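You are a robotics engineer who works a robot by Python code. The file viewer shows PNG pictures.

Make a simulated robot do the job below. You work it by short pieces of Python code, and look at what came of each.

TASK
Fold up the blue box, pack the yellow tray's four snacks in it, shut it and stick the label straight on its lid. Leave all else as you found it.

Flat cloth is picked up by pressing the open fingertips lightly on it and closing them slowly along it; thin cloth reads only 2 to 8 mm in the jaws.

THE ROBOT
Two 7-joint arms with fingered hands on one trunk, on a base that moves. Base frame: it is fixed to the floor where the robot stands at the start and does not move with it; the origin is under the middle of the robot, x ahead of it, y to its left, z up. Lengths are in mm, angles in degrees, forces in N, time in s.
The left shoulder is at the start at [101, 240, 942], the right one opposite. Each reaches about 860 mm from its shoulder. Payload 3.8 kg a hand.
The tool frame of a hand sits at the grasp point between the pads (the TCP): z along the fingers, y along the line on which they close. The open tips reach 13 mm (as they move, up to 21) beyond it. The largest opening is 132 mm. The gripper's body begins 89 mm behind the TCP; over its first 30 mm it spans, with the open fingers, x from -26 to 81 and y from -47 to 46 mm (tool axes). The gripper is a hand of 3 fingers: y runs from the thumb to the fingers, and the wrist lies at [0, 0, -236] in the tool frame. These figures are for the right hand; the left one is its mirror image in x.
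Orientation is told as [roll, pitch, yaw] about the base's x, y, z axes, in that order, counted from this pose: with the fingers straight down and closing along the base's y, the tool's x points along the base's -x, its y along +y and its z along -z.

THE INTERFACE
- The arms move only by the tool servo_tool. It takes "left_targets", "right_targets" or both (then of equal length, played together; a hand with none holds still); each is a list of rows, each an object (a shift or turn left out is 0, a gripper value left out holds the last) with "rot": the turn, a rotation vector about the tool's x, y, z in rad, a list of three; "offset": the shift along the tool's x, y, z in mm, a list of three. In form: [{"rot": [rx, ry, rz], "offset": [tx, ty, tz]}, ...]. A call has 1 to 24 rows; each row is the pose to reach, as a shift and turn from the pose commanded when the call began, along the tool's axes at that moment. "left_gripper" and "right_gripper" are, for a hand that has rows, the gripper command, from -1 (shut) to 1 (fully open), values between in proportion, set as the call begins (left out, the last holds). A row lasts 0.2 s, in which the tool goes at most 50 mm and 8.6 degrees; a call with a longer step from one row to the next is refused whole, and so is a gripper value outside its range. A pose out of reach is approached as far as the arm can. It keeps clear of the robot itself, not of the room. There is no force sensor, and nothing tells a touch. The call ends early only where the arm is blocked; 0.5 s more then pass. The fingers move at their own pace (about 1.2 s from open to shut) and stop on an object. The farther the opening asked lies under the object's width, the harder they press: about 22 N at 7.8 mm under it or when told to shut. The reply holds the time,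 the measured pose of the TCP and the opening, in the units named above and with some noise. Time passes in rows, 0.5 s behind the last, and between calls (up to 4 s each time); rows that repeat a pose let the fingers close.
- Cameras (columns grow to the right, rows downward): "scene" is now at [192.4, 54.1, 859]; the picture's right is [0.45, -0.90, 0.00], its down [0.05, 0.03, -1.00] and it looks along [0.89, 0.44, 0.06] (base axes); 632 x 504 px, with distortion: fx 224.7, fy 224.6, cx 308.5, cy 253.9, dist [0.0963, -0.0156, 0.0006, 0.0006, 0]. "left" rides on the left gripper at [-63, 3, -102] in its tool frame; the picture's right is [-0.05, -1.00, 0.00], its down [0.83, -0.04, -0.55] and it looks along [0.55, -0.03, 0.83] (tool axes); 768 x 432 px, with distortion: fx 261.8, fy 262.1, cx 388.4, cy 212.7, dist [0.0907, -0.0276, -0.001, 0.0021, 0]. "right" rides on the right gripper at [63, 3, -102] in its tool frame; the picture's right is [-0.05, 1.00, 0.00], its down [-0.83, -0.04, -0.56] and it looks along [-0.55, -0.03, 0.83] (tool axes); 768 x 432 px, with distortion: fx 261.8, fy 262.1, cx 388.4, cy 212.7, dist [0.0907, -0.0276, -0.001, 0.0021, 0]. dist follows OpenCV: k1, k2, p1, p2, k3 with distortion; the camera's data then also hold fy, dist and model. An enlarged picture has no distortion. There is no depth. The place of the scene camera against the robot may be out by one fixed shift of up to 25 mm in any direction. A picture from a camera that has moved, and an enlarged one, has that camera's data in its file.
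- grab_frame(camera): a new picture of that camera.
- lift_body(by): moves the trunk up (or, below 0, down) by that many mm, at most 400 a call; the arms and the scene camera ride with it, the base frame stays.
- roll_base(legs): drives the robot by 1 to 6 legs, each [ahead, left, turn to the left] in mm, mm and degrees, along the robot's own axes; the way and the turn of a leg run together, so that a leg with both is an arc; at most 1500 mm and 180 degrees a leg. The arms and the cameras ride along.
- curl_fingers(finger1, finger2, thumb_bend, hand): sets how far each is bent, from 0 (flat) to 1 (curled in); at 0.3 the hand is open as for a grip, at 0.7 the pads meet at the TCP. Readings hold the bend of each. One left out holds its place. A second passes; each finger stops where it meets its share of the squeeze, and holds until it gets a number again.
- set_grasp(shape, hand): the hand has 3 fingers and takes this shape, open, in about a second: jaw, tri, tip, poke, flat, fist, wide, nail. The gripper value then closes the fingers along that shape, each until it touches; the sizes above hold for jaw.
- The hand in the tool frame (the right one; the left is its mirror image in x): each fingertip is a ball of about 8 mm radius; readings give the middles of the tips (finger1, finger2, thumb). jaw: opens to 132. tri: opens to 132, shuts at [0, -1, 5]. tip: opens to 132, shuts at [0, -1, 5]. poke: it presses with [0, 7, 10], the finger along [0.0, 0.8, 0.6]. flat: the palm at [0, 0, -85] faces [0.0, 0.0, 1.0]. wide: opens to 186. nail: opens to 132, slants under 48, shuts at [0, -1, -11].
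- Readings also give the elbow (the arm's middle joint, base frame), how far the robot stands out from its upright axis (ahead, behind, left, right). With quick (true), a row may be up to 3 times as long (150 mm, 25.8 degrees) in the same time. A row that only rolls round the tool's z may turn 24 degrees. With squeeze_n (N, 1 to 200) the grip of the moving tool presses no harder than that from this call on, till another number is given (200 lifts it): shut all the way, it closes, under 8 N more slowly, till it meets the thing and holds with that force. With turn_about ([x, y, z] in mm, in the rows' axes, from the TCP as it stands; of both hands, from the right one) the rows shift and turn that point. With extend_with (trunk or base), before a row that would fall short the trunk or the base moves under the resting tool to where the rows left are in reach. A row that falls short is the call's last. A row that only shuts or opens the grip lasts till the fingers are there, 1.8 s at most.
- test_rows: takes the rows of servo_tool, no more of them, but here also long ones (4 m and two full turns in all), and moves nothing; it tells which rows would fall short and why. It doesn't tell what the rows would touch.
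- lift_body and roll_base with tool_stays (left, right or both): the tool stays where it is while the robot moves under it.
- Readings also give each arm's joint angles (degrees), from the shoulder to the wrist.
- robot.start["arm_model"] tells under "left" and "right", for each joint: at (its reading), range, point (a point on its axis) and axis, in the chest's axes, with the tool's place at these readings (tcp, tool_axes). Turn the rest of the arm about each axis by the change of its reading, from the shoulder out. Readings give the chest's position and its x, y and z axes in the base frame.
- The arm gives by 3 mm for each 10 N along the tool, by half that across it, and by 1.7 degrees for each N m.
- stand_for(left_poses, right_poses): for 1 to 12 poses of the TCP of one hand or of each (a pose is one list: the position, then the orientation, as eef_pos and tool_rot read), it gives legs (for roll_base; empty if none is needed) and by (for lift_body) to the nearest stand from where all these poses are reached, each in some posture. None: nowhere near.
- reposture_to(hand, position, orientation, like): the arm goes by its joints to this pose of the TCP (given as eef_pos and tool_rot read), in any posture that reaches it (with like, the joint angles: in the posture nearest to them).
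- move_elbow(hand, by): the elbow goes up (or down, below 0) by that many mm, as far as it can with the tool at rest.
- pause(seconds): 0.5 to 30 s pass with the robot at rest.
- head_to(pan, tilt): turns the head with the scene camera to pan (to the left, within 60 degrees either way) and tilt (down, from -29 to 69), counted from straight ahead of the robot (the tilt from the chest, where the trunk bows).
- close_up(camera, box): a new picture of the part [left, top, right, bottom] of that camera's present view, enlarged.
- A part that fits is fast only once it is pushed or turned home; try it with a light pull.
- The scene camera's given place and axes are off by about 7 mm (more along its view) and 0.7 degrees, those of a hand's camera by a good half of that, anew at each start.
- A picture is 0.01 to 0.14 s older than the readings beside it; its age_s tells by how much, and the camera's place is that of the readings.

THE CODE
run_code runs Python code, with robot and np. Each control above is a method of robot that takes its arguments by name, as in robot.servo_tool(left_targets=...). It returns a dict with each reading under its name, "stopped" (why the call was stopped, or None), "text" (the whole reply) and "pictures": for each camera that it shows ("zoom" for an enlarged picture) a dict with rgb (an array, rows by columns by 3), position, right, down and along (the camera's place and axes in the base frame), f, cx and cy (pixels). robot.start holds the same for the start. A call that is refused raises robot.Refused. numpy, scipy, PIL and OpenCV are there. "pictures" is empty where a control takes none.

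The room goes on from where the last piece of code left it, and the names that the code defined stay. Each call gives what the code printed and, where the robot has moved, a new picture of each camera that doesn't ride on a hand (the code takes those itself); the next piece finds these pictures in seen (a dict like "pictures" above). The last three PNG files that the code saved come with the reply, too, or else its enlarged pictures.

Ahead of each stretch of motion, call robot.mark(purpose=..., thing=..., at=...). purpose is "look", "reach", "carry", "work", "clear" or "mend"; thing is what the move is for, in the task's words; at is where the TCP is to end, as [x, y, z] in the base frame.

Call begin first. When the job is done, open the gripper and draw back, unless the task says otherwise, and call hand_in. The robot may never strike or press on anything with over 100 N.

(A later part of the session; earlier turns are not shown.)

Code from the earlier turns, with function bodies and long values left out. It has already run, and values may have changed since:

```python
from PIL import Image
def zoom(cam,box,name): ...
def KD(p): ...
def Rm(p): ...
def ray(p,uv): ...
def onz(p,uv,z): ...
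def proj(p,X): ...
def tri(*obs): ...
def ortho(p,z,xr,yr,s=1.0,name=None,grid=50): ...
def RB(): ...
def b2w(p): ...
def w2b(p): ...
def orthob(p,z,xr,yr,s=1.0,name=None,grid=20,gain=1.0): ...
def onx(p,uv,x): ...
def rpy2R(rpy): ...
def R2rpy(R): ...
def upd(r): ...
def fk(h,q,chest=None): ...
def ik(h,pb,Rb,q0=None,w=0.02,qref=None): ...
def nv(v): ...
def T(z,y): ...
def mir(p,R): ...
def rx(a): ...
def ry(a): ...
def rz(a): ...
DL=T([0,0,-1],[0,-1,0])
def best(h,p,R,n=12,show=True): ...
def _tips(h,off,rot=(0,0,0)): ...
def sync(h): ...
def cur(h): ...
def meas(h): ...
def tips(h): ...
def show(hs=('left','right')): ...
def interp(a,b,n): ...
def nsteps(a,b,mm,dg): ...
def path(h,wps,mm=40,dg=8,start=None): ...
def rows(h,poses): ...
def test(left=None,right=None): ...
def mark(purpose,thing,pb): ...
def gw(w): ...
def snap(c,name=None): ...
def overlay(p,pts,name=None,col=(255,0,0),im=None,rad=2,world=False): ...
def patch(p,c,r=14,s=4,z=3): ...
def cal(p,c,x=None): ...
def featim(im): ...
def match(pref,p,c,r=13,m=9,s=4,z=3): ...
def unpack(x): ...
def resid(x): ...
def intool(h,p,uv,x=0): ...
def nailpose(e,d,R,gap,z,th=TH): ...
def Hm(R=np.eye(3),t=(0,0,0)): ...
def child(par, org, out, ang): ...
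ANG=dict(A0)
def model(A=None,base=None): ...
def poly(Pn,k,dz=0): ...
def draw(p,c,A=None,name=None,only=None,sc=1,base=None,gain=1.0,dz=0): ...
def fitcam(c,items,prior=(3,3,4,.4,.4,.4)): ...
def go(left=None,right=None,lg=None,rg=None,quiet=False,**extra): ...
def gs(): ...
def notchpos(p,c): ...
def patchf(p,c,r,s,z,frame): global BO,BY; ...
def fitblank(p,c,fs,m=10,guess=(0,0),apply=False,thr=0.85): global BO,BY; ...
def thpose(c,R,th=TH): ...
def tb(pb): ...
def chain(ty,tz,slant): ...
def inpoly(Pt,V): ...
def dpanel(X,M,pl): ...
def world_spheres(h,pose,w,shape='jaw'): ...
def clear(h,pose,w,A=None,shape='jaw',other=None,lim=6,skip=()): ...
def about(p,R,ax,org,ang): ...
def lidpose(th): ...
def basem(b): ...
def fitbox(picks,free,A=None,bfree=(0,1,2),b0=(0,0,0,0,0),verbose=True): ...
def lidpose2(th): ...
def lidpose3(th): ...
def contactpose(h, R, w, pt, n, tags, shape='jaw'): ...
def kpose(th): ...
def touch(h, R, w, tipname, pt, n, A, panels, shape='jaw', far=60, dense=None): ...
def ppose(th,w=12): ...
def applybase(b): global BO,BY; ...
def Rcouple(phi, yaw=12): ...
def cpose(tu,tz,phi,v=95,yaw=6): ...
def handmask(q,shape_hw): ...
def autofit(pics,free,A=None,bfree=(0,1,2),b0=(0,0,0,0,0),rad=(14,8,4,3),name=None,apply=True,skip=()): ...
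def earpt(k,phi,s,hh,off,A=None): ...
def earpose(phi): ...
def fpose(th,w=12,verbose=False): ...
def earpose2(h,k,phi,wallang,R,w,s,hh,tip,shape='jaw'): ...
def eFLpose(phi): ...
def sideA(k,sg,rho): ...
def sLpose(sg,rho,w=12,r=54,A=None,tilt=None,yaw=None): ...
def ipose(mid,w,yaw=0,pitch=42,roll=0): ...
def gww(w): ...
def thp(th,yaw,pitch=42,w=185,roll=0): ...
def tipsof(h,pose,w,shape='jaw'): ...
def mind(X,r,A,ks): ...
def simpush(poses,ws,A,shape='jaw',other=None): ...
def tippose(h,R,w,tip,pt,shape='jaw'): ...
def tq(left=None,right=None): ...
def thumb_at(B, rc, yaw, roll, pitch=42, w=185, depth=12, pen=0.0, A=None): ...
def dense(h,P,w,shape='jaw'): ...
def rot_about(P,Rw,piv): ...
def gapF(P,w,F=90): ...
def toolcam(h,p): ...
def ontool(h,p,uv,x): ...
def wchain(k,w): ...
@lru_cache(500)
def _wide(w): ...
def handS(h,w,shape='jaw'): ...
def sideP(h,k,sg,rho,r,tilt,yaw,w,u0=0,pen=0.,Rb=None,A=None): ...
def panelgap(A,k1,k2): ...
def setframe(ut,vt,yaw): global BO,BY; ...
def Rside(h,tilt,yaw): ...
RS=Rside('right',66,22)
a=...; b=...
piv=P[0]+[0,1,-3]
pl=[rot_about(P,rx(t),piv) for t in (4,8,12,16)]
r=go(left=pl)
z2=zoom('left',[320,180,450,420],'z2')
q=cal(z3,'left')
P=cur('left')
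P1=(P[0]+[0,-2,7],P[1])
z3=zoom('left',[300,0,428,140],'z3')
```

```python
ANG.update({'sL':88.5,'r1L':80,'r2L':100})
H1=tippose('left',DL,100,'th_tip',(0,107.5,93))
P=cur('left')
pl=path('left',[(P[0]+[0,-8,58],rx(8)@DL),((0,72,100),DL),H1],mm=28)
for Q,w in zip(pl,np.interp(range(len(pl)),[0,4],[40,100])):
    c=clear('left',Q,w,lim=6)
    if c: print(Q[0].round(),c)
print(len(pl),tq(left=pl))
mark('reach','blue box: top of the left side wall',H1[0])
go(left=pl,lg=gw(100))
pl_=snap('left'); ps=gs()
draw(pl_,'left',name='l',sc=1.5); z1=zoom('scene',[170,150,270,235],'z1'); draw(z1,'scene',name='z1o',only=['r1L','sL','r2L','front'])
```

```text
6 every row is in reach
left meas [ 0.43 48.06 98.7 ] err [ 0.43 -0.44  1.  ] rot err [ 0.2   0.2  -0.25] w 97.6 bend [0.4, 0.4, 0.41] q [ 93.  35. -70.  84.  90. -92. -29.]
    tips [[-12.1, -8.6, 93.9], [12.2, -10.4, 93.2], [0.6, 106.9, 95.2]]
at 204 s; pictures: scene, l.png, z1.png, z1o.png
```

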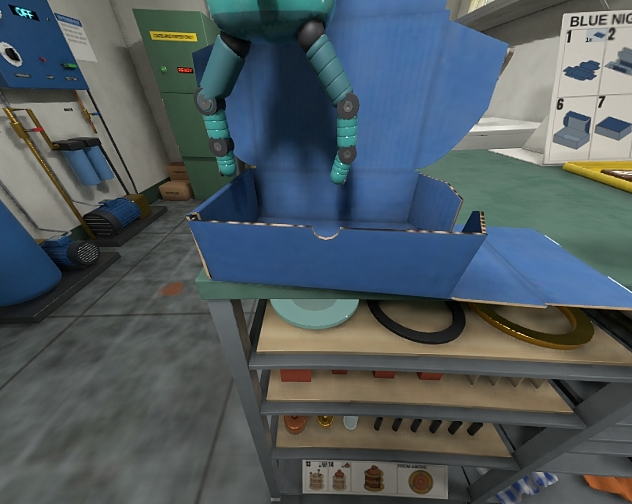

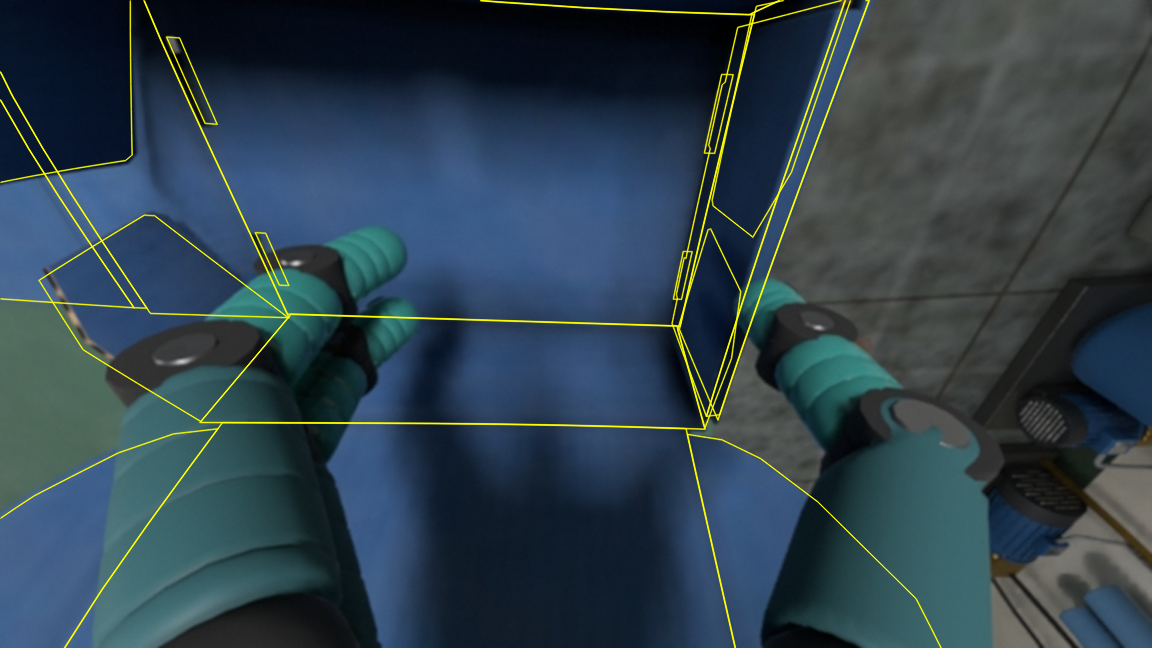

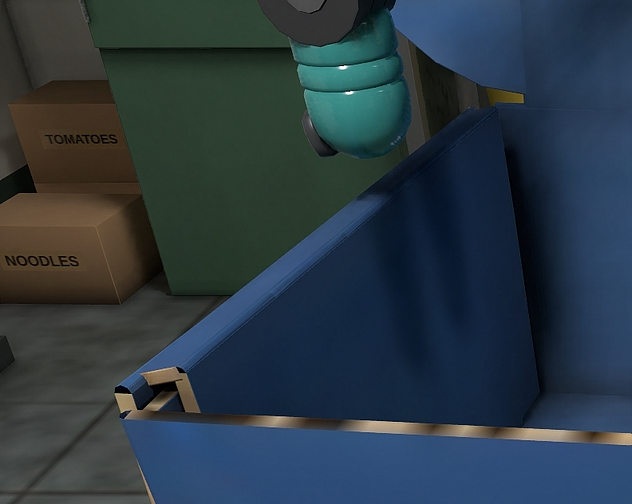

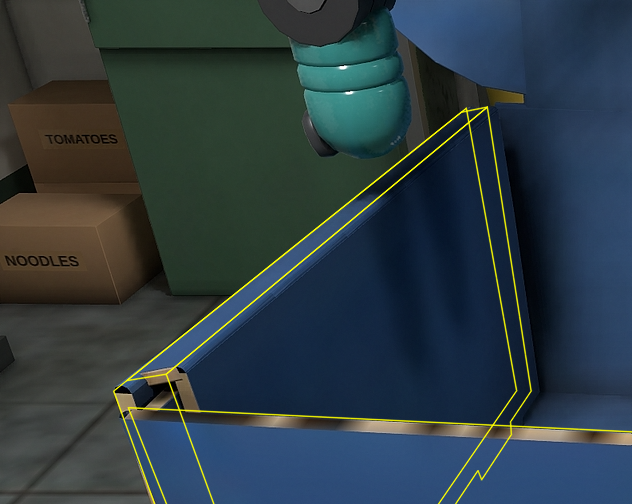

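```python
P=cur('left'); pl=path('left',[(P[0]+[0,1.5,-9],DL),(P[0]+[0,1.5,-19],DL,4)])
mark('work','blue box: press the left wall top down',pl[-1][0])
go(left=pl)
z1=zoom('scene',[178,190,228,232],'z1'); z2=zoom('scene',[170,150,270,235],'z2')
z3=zoom('left',[420,20,548,150],'z3'); Image.fromarray(np.clip(z3['rgb']*3.,0,255).astype(np.uint8)).save('z3.png')
```

```text
left meas [ 0.69 49.7  84.8 ] err [ 0.69 -0.3   6.1 ] rot err [ 1.   -0.3   0.05] w 99.1 bend [0.4, 0.4, 0.4] q [ 92.  34. -71.  84.  89. -92. -28.]
    tips [[-11.5, -6.9, 79.1], [12.8, -8.6, 78.5], [0.8, 110.9, 83.5]]
at 205 s; pictures: scene, z1.png, z2.png, z3.png
```

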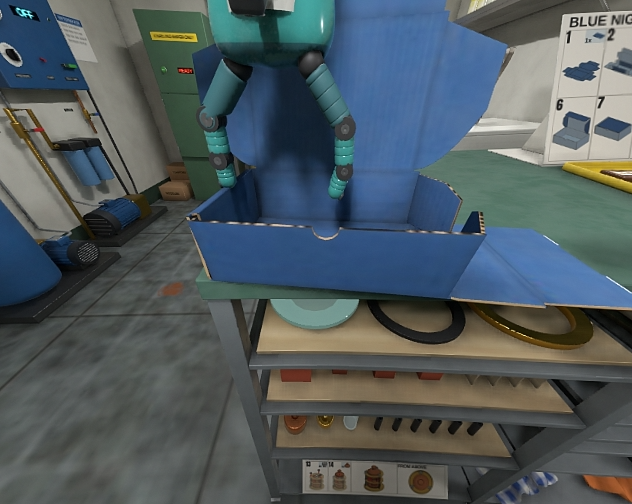

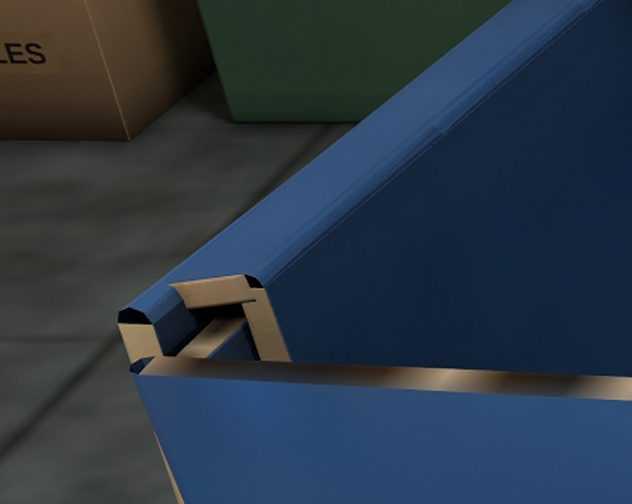

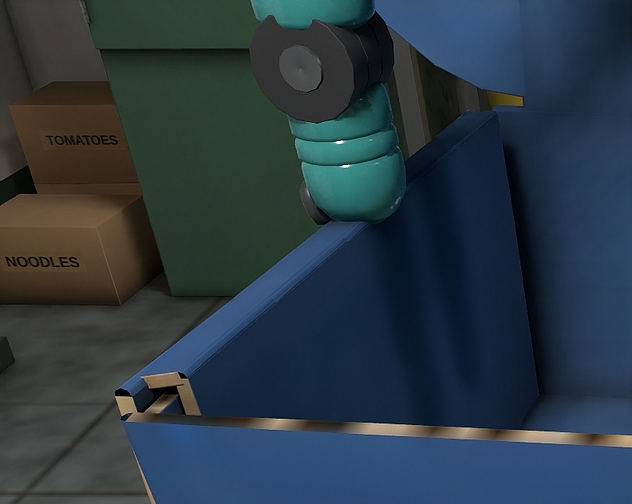

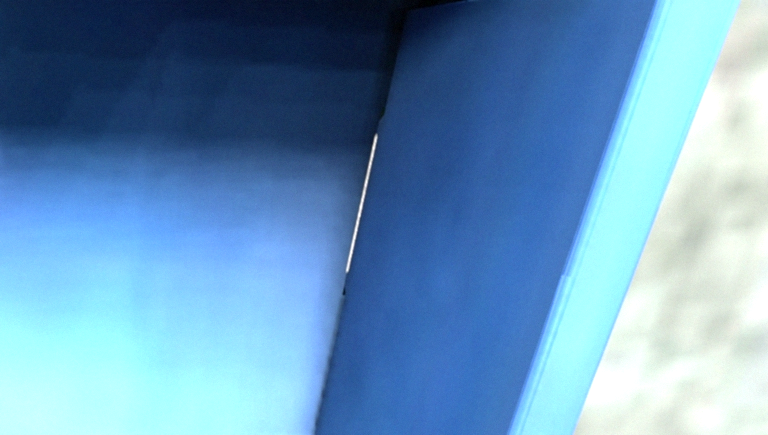

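```python
ps=gs(); pr_=snap('right')
a,b=autofit([(ps,'scene'),(pr_,'right')],['front','back','lid','sL','eFR','eBR'],apply=True)
RLE=Rside('left',14,0)
LE=tippose('left',RLE,112,'th_tip',(1,-30,11.5)); LEh=(LE[0]+[0,0,52],RLE)
print(tipsof('left',LE,112),clear('left',LE,112,lim=10),clear('left',LEh,112,lim=10))
P=cur('left'); pl=path('left',[(P[0]+[0,-8,20],DL),((1,-40,95),Rside('left',10,0)),LEh],mm=36)
print(len(pl),tq(left=pl+[LE]))
mark('reach','blue box: right ears',LE[0])
go(left=pl,lg=gw(112))
pl_=snap('left'); ps=gs(); pr_=snap('right')
draw(pl_,'left',name='l',sc=1.5,gain=1.3); draw(ps,'scene',name='s',sc=2); z1=zoom('left',[150,90,400,290],'z1')
```

```text
{'front': 85.4, 'back': 82.1, 'lid': -3.9, 'sL': 87.7, 'eFR': 67.1, 'eBR': 66.5} base [-0.3  -0.02  0.06  0.    0.  ] n 354 median res 0.83
box in table frame [-114.49  189.11    0.  ] -5.7
{'f1_tip': [-11.0, -155.2, 42.7], 'f2_tip': [13.0, -155.2, 42.7], 'th_tip': [1.0, -30.0, 11.5]} {'base:th_tip': 0, 'eFR:f1': 3, 'eFR:f1_tip': 3, 'eBR:f2': 2, 'eBR:f2_tip': 3, 'table:th_tip': 3} {}
6 every row is in reach
left meas [  1.39 -92.1   84.5 ] err [ 0.39 -0.17  0.71] rot err [0.2  0.2  0.09] w 111.8 bend [0.36, 0.36, 0.36] q [ 92.  20. -66.  73.  90. -82. -26.]
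    tips [[-10.2, -155.2, 95.1], [13.5, -155.5, 95.1], [2.0, -29.7, 64.9]]
at 207 s; pictures: scene, l.png, s.png, z1.png
```

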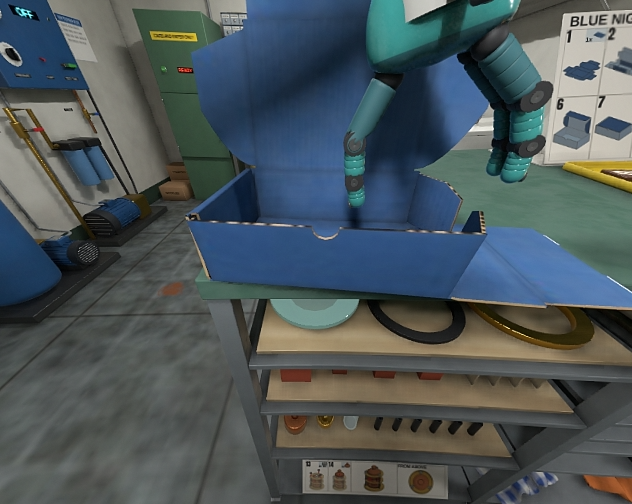

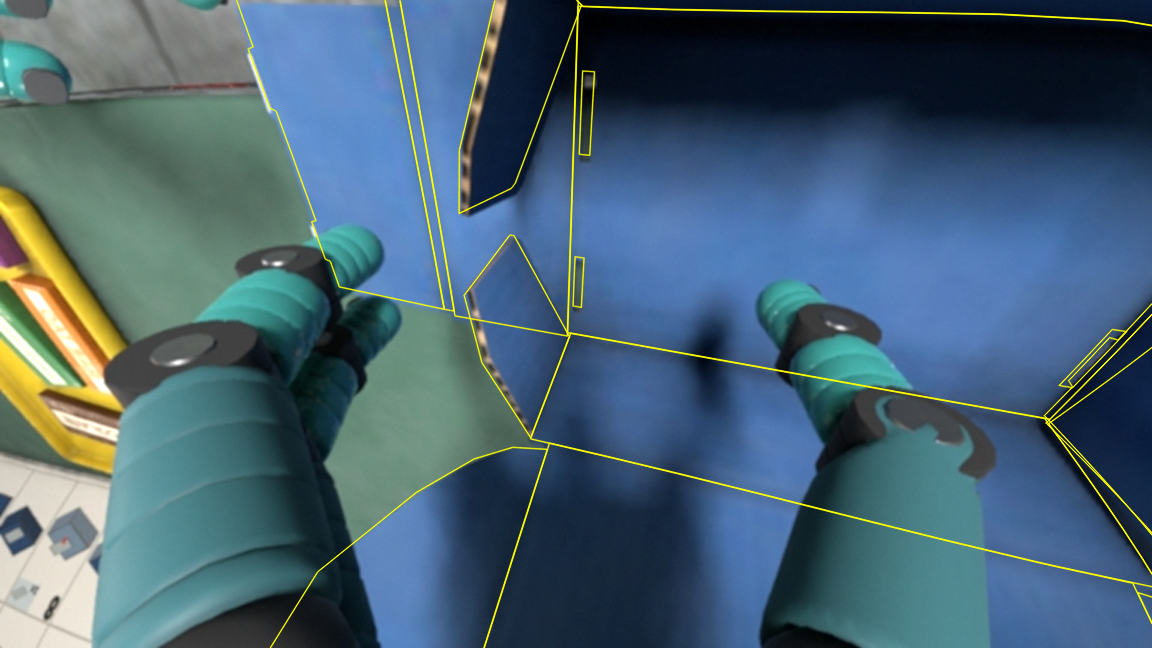

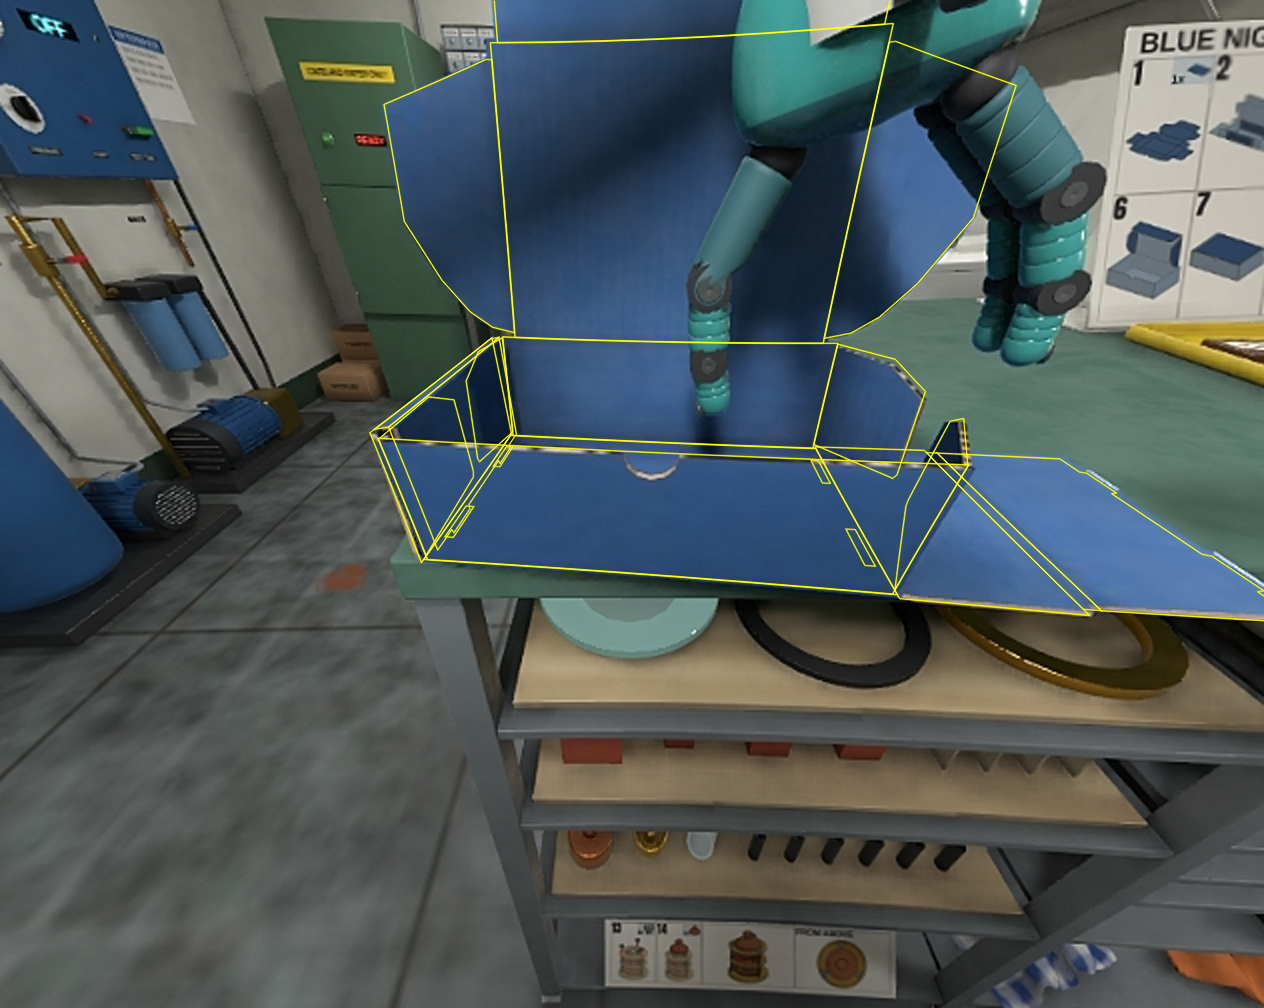

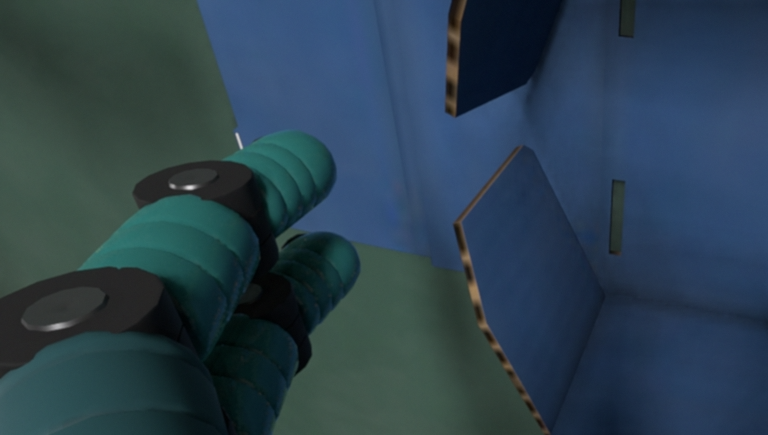

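```python
LEp=(LE[0]+[-0.3,0,-7],RLE)
pl=path('left',[(LE[0]+[0,0,6],RLE,20),(LEp[0],RLE,7)])
SC0=tippose('right',RS,80,'th_tip',(-54,-242,-15)); SCa=tippose('right',RS,80,'th_tip',(-60,-275,-15))
pr=path('right',[SCa,SC0],mm=15)
for Q in pr: print(Q[0].round(),clear('right',Q,80,lim=10))
print(len(pl),len(pr),tq(left=pl,right=pr))
go(left=pl,right=pr)
mark('work','blue box: fold the right ears in',cur('left')[0])
r=upd(robot.curl_fingers(hand='left',finger1=0.68,finger2=0.68)); show(['left'])
pl_=snap('left'); ps=gs(); pr_=snap('right')
A={'eFR':98,'eBR':98}
draw(pl_,'left',A,name='l',sc=1.5,gain=1.3); draw(ps,'scene',A,name='s',sc=2); draw(pr_,'right',A,name='r',sc=1.5);
```

```text
[ -60. -268.   38.] {}
[ -54. -261.   32.] {'r2R:th_tip': 10}
[ -52. -250.   32.] {'r2R:th_tip': 6}
[ -50. -239.   32.] {'r2R:th': 6, 'r2R:th_tip': 5}
[ -48. -228.   32.] {'r2R:th': 3, 'r2R:th_tip': 4, 'table:th_tip': 8}
5 5 every row is in reach
left meas [  1.34 -93.05  30.9 ] err [ 0.64 -1.12  6.11] rot err [ 1.2  -0.3  -0.01] w 111.8 bend [0.36, 0.36, 0.36] q [ 88.  18. -70.  72.  86. -78. -26.]
    tips [[-10.4, -156.3, 40.3], [13.3, -156.6, 40.5], [1.9, -29.0, 13.0]]
right meas [ -48.94 -227.24   29.4 ] err [-0.8   0.26 -2.28] rot err [0.   0.   0.09] w 79.4 bend [0.46, 0.46, 0.46] q [  5.  72. -17. 113. 127. -34. -72.]
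    tips [[-50.4, -201.1, 70.7], [-28.5, -209.6, 70.9], [-54.9, -242.8, -17.7]]
left meas [  0.56 -92.86  31.6 ] err [-0.14 -0.93  6.81] rot err [ 1.1  -0.3  -0.11] w 71.1 bend [0.62, 0.62, 0.4] q [ 88.  18. -70.  72.  86. -78. -26.]
    tips [[-10.8, -113.9, 29.5], [12.3, -114.5, 29.3], [1.2, -30.4, 13.1]]
at 211 s; pictures: scene, l.png, s.png, r.png
```

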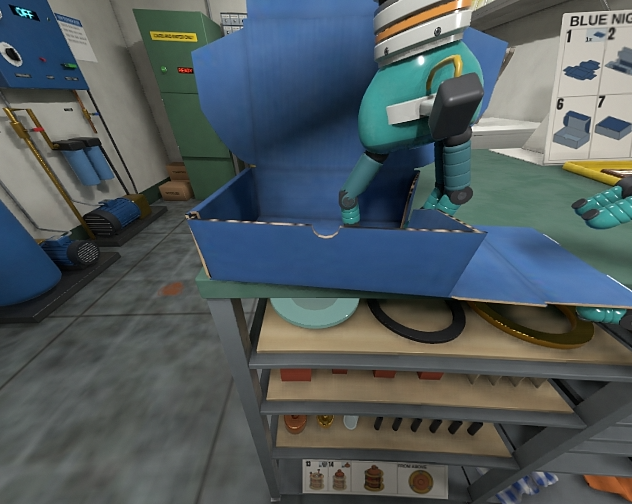

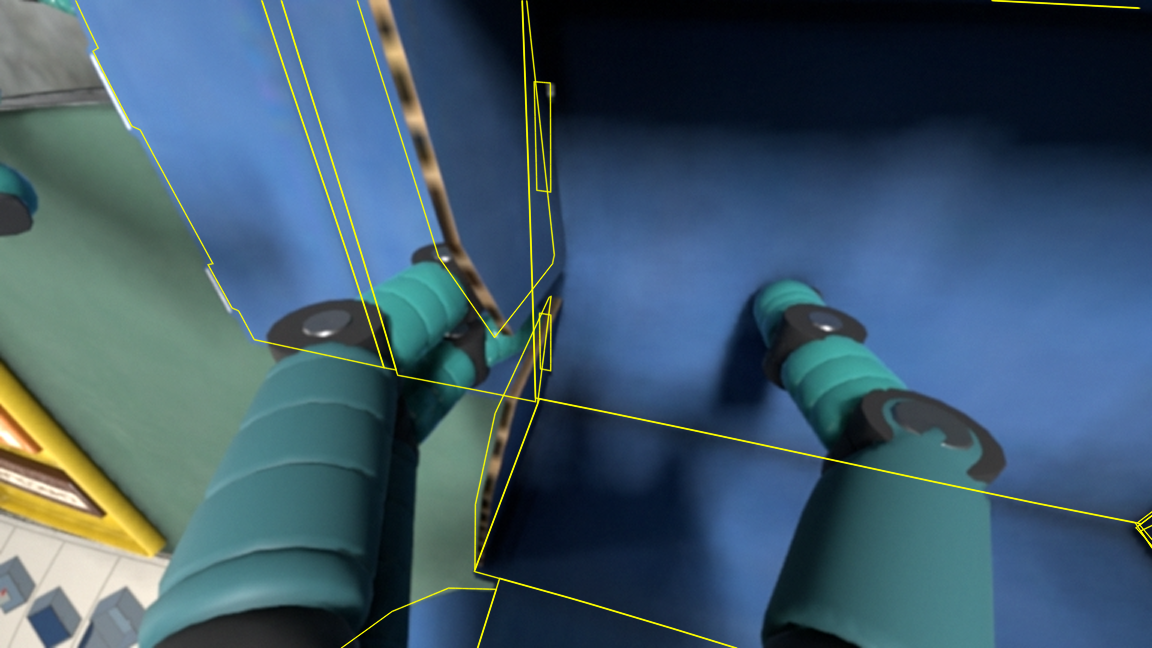

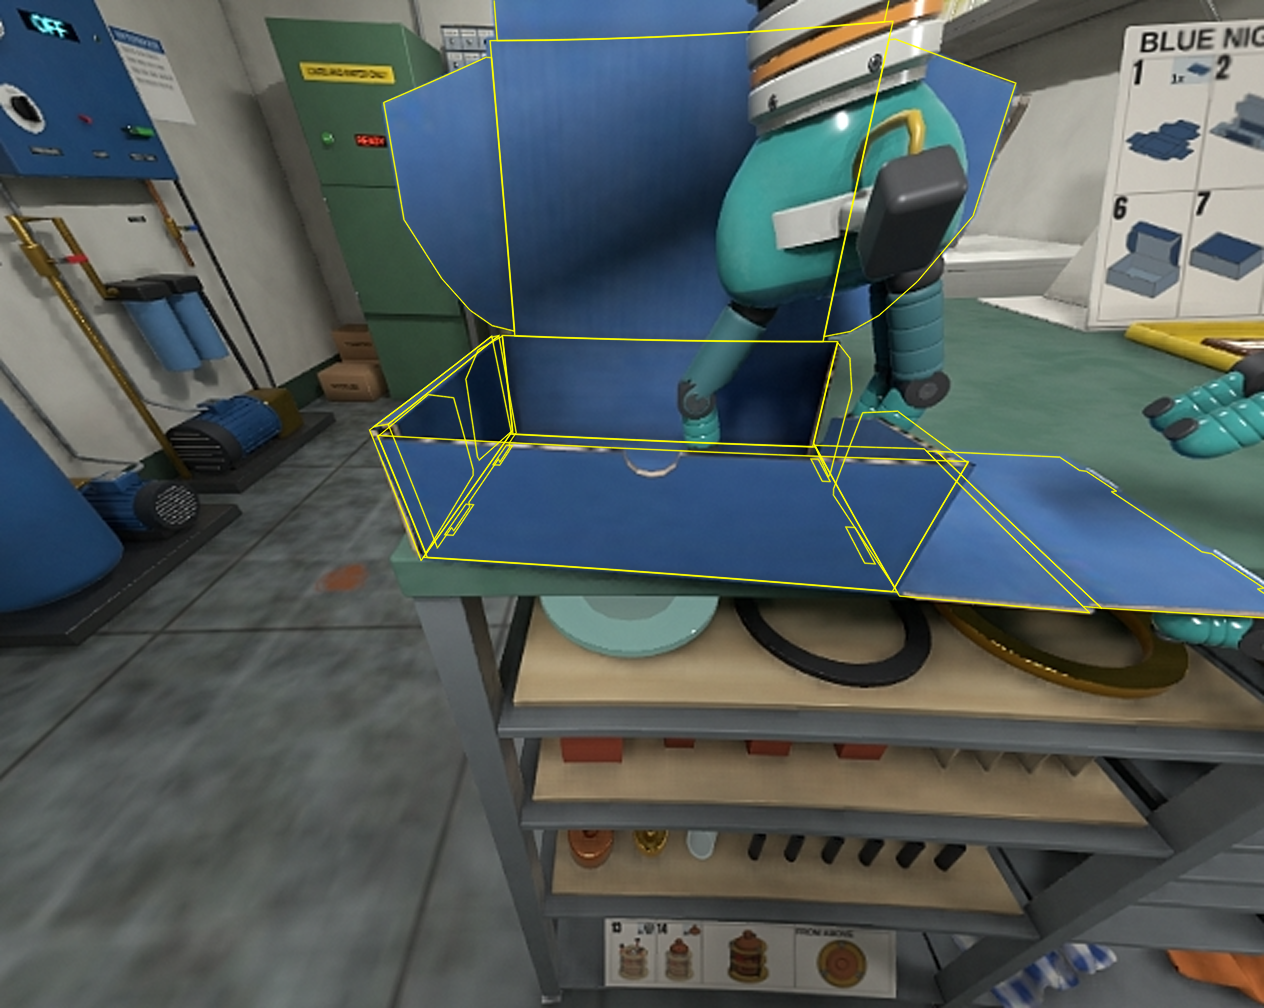

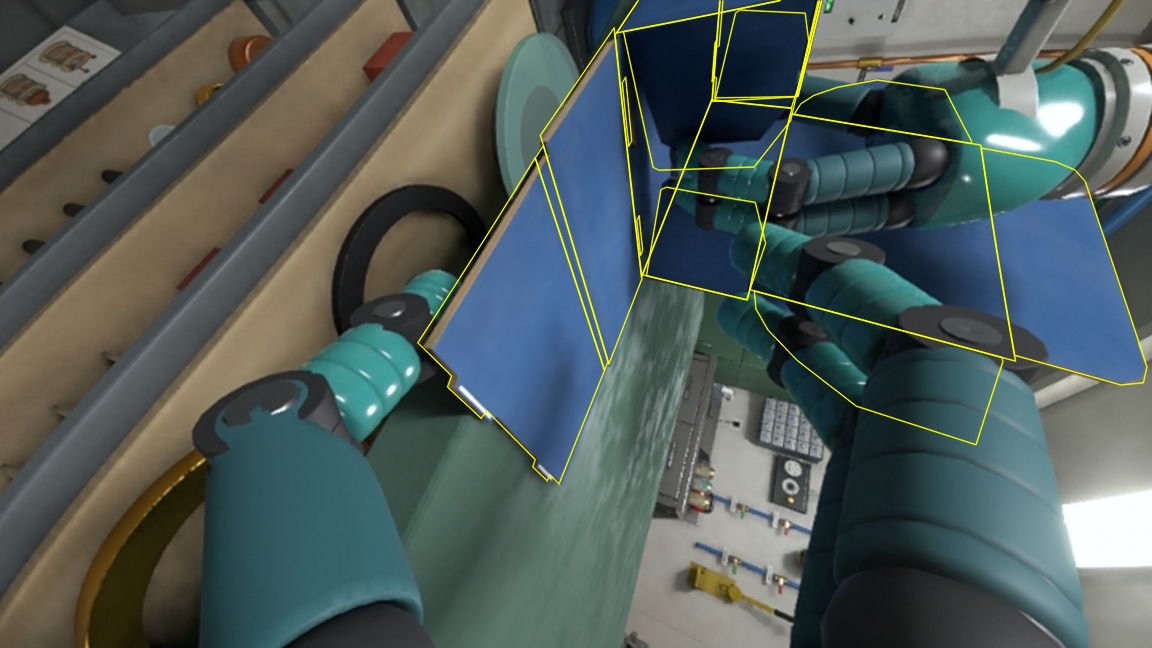

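```python
ANG.update(eFR=100,eBR=100)
def asymS(h,P,wf,wt):
    X1,r1,t1=dense(h,P,wf); X2,r2,t2=dense(h,P,wt); m=np.char.startswith(t1,'th'); X1=X1.copy(); X1[m]=X2[m]; return X1,r1,t1
P=cur('left'); pv=np.array([1,-30,4.5])
def rockL(t): Q=rot_about(P,rx(-t),pv); return (Q[0]+[0,t*0.15,0.03*t],Q[1])
def scoop(s,r,u,tilt=66):
    e=np.array([0,-np.cos(np.radians(s)),np.sin(np.radians(s))]); n=np.array([0,-e[2],e[1]])
    return tippose('right',Rside('right',tilt,22),80,'th_tip',np.array([u,-115,1.5])+e*r+n*10.5)
SQ=[(4,127,-54,0),(15,125,-50,0),(30,120,-44,0),(45,113,-40,6),(58,103,-38,14),(70,88,-38,20),(80,74,-38,22),(89,62,-38,22)]
for s,r_,u,t in SQ:
    Q=scoop(s,r_,u); L=asymS('left',rockL(t),20,112); out=[]
    for rho in (0,min(0.55*s,30)):
        sg=s-rho*max(r_-75,0)/r_; A=sideA('R',sg,rho); Pn=model(A)
        out.append(({k:v for k,v in clear('right',Q,80,A,other=L,lim=8).items() if 'th_tip' not in k},round(float(min((dpanel(L[0],*Pn[k])-L[1]).min() for k in('sR','r2R'))))))
    print(s,Q[0].round(),out)
pr=[scoop(s,r_,u) for s,r_,u,t in SQ]; pl=[rockL(t) for s,r_,u,t in SQ]
print(tq(left=pl,right=pr))
```

```text
4 [ -48. -228.   47.] [({'r2R:th': -1}, 14), ({'r2R:th': 0}, 14)]
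15 [ -44. -224.   70.] [({'r2R:th': 3}, 14), ({'r2R:th': 4}, 14)]
30 [ -38. -210.   99.] [({'r2R:th': 8}, 13), ({}, 13)]
45 [ -34. -188.  121.] [({}, 18), ({}, 21)]
58 [ -32. -164.  130.] [({}, 25), ({}, 28)]
70 [ -32. -140.  127.] [({}, 26), ({}, 29)]
80 [ -32. -124.  119.] [({}, 20), ({'r2R:f1_tip': 7}, 11)]
89 [ -32. -112.  110.] [({}, 12), ({'r2R:f1_tip': 1}, -6)]
every row is in reach
at 213 s; pictures: scene
```

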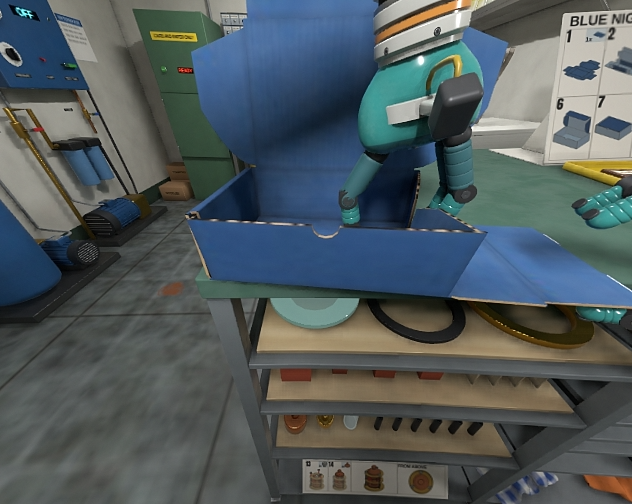

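```python
def both(Lw,Rw,mm=16,dg=5):
    a_,b_=cur('left'),cur('right'); L=[];R=[]
    for l,r in zip(Lw,Rw):
        n=max(nsteps(a_,l,mm,dg),nsteps(b_,r,mm,dg)); L+=interp(a_,l,n); R+=interp(b_,r,n); a_,b_=l,r
    return L,R
SQ=[(4,127,-54,0),(15,125,-50,0),(30,120,-44,0),(45,115,-40,6),(60,110,-38,14)]
pl,pr=both([rockL(t) for s,r_,u,t in SQ],[scoop(s,r_,u) for s,r_,u,t in SQ]); print(len(pl))
mark('work','blue box: fold the right side up',pr[-1][0])
go(left=pl,right=pr)
pl_=snap('left'); ps=gs(); pr_=snap('right')
a,b=autofit([(ps,'scene'),(pr_,'right')],['sR','r2R'],A={'sR':52,'r1R':10,'r2R':12},apply=False)
draw(pl_,'left',a,name='l',sc=1.5,gain=1.3,base=basem(b)); draw(ps,'scene',a,name='s',sc=2,base=basem(b)); draw(pr_,'right',a,name='r',sc=1.5,base=basem(b));
```

```text
10
left meas [  0.45 -81.87  45.1 ] err [-0.25  1.22  5.51] rot err [ 1.4  -0.3  -0.11] w 58.6 bend [0.7, 0.65, 0.4] q [ 81.  26. -64.  80.  89. -70. -30.]
    tips [[-12.1, -91.5, 45.3], [12.5, -98.4, 46.2], [0.5, -26.7, 13.0]]
right meas [ -30.86 -163.66  136.1 ] err [ 1.29  0.93 -2.09] rot err [-0.26 -0.11  0.09] w 79.4 bend [0.46, 0.46, 0.46] q [ 27.  83. -29. 123. 119. -26. -44.]
    tips [[-32.4, -137.4, 177.3], [-10.5, -145.9, 177.6], [-37.3, -179.8, 90.3]]
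{'sR': 56.2, 'r2R': -1.0} base [ 0.01  0.76 -0.23  0.    0.  ] n 355 median res 0.43
at 217 s; pictures: scene, l.png, s.png, r.png
```

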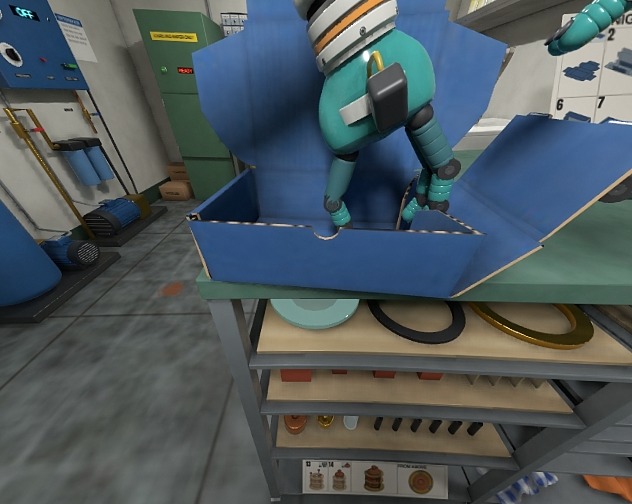

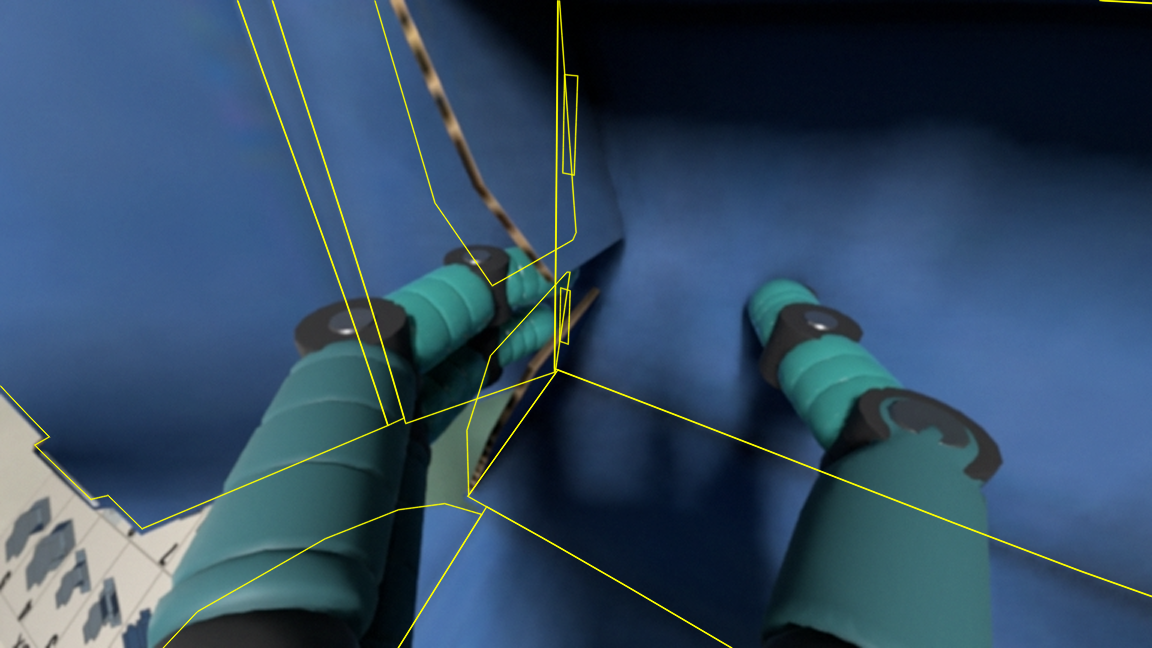

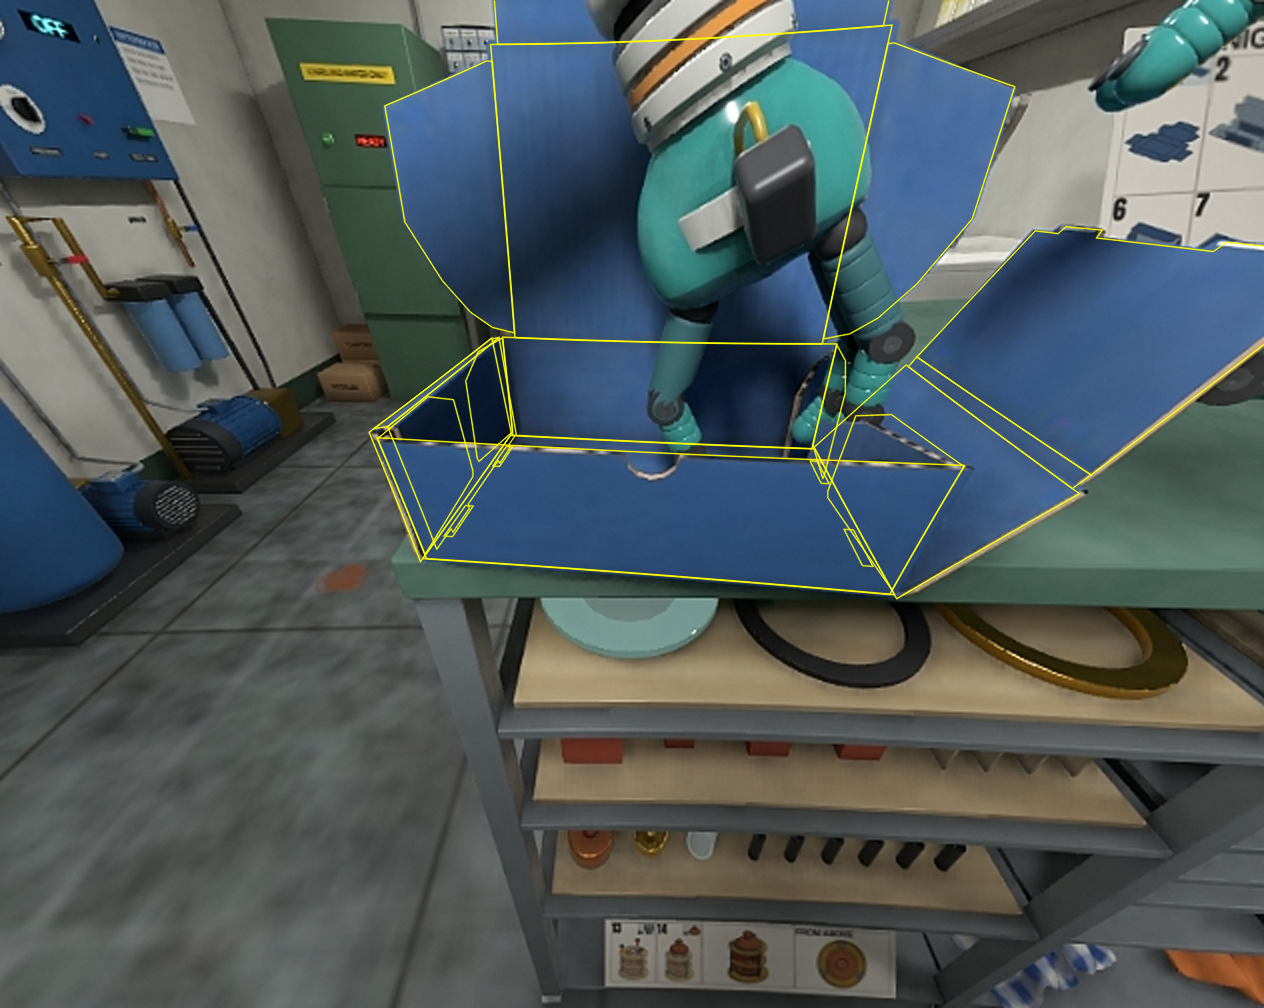

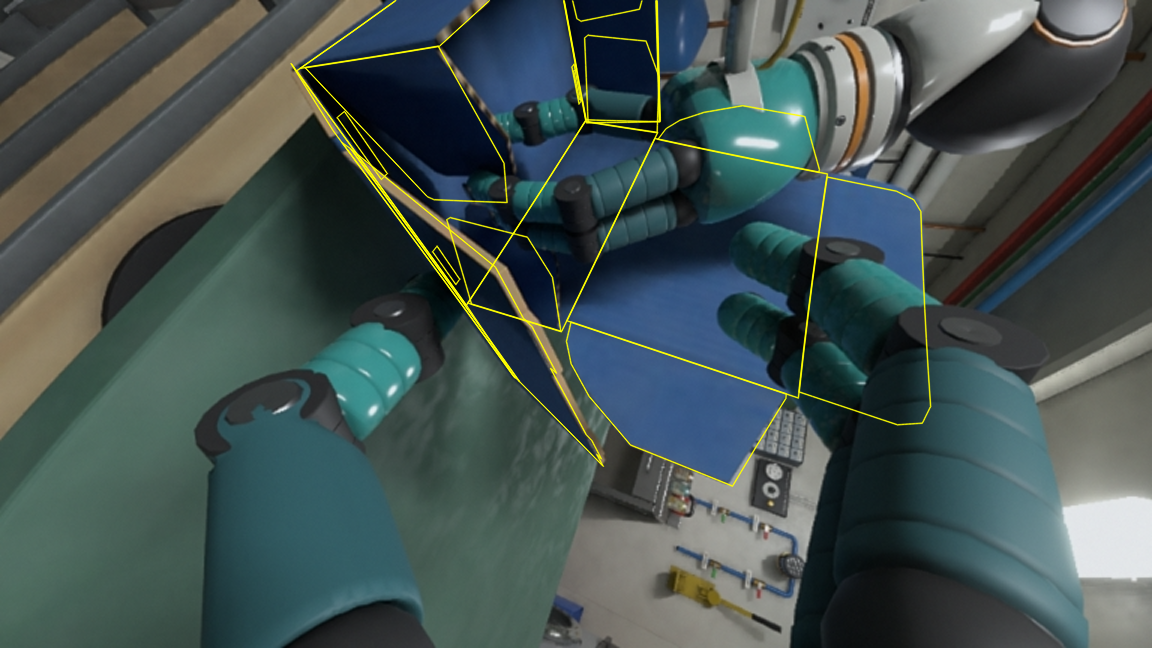

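```python
ANG.update(eFR=115,eBR=115)
SQ=[(72,112,-36,20),(84,114,-34,24),(95,116,-32,24)]
pl,pr=both([rockL(t) for s,r_,u,t in SQ],[scoop(s,r_,u) for s,r_,u,t in SQ],mm=12); print(len(pl))
L=asymS('left',rockL(24),12,100)
for rho in (10,15,20,25): Pn=model(sideA('R',90,rho)); print(rho,round(float(min((dpanel(L[0],*Pn[k])-L[1]).min() for k in('sR','r2R')))),clear('right',pr[-1],80,sideA('R',90,rho),other=L,lim=10))
print(tq(left=pl,right=pr))
mark('work','blue box: fold the right side up',pr[-1][0])
go(left=pl,right=pr)
pl_=snap('left'); ps=gs(); pr_=snap('right')
a,b=autofit([(ps,'scene'),(pr_,'right')],['sR','r2R'],A={'sR':88,'r1R':8,'r2R':8},apply=False)
draw(ps,'scene',a,name='s',sc=2,base=basem(b)); draw(pr_,'right',a,name='r',sc=1.5,base=basem(b));
```

```text
7
10 11 {'r2R:th_tip': -3}
15 8 {'r2R:th_tip': 1}
20 4 {'r2R:th_tip': 4}
25 1 {'r2R:th_tip': 7}
every row is in reach
left meas [  0.64 -73.39  53.6 ] err [-0.06  1.33  4.66] rot err [ 1.2  -0.1  -0.01] w 60.8 bend [0.67, 0.68, 0.4] q [ 75.  30. -59.  84.  92. -65. -36.]
    tips [[-11.5, -86.0, 56.8], [12.5, -84.5, 56.0], [0.9, -26.0, 13.3]]
right meas [ -25.75 -100.87  165.6 ] err [ 0.39 -0.02  0.95] rot err [-0.26 -0.11 -0.01] w 80.0 bend [0.46, 0.46, 0.46] q [ 47.  80. -44. 127.  96. -22. -15.]
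    tips [[-27.3, -74.6, 206.8], [-5.4, -83.1, 207.1], [-32.1, -116.7, 117.9]]
{'sR': 90.7, 'r2R': 7.3} base [-0.81 -0.74  0.16  0.    0.  ] n 294 median res 0.68
at 221 s; pictures: scene, right.png, s.png, r.png
```

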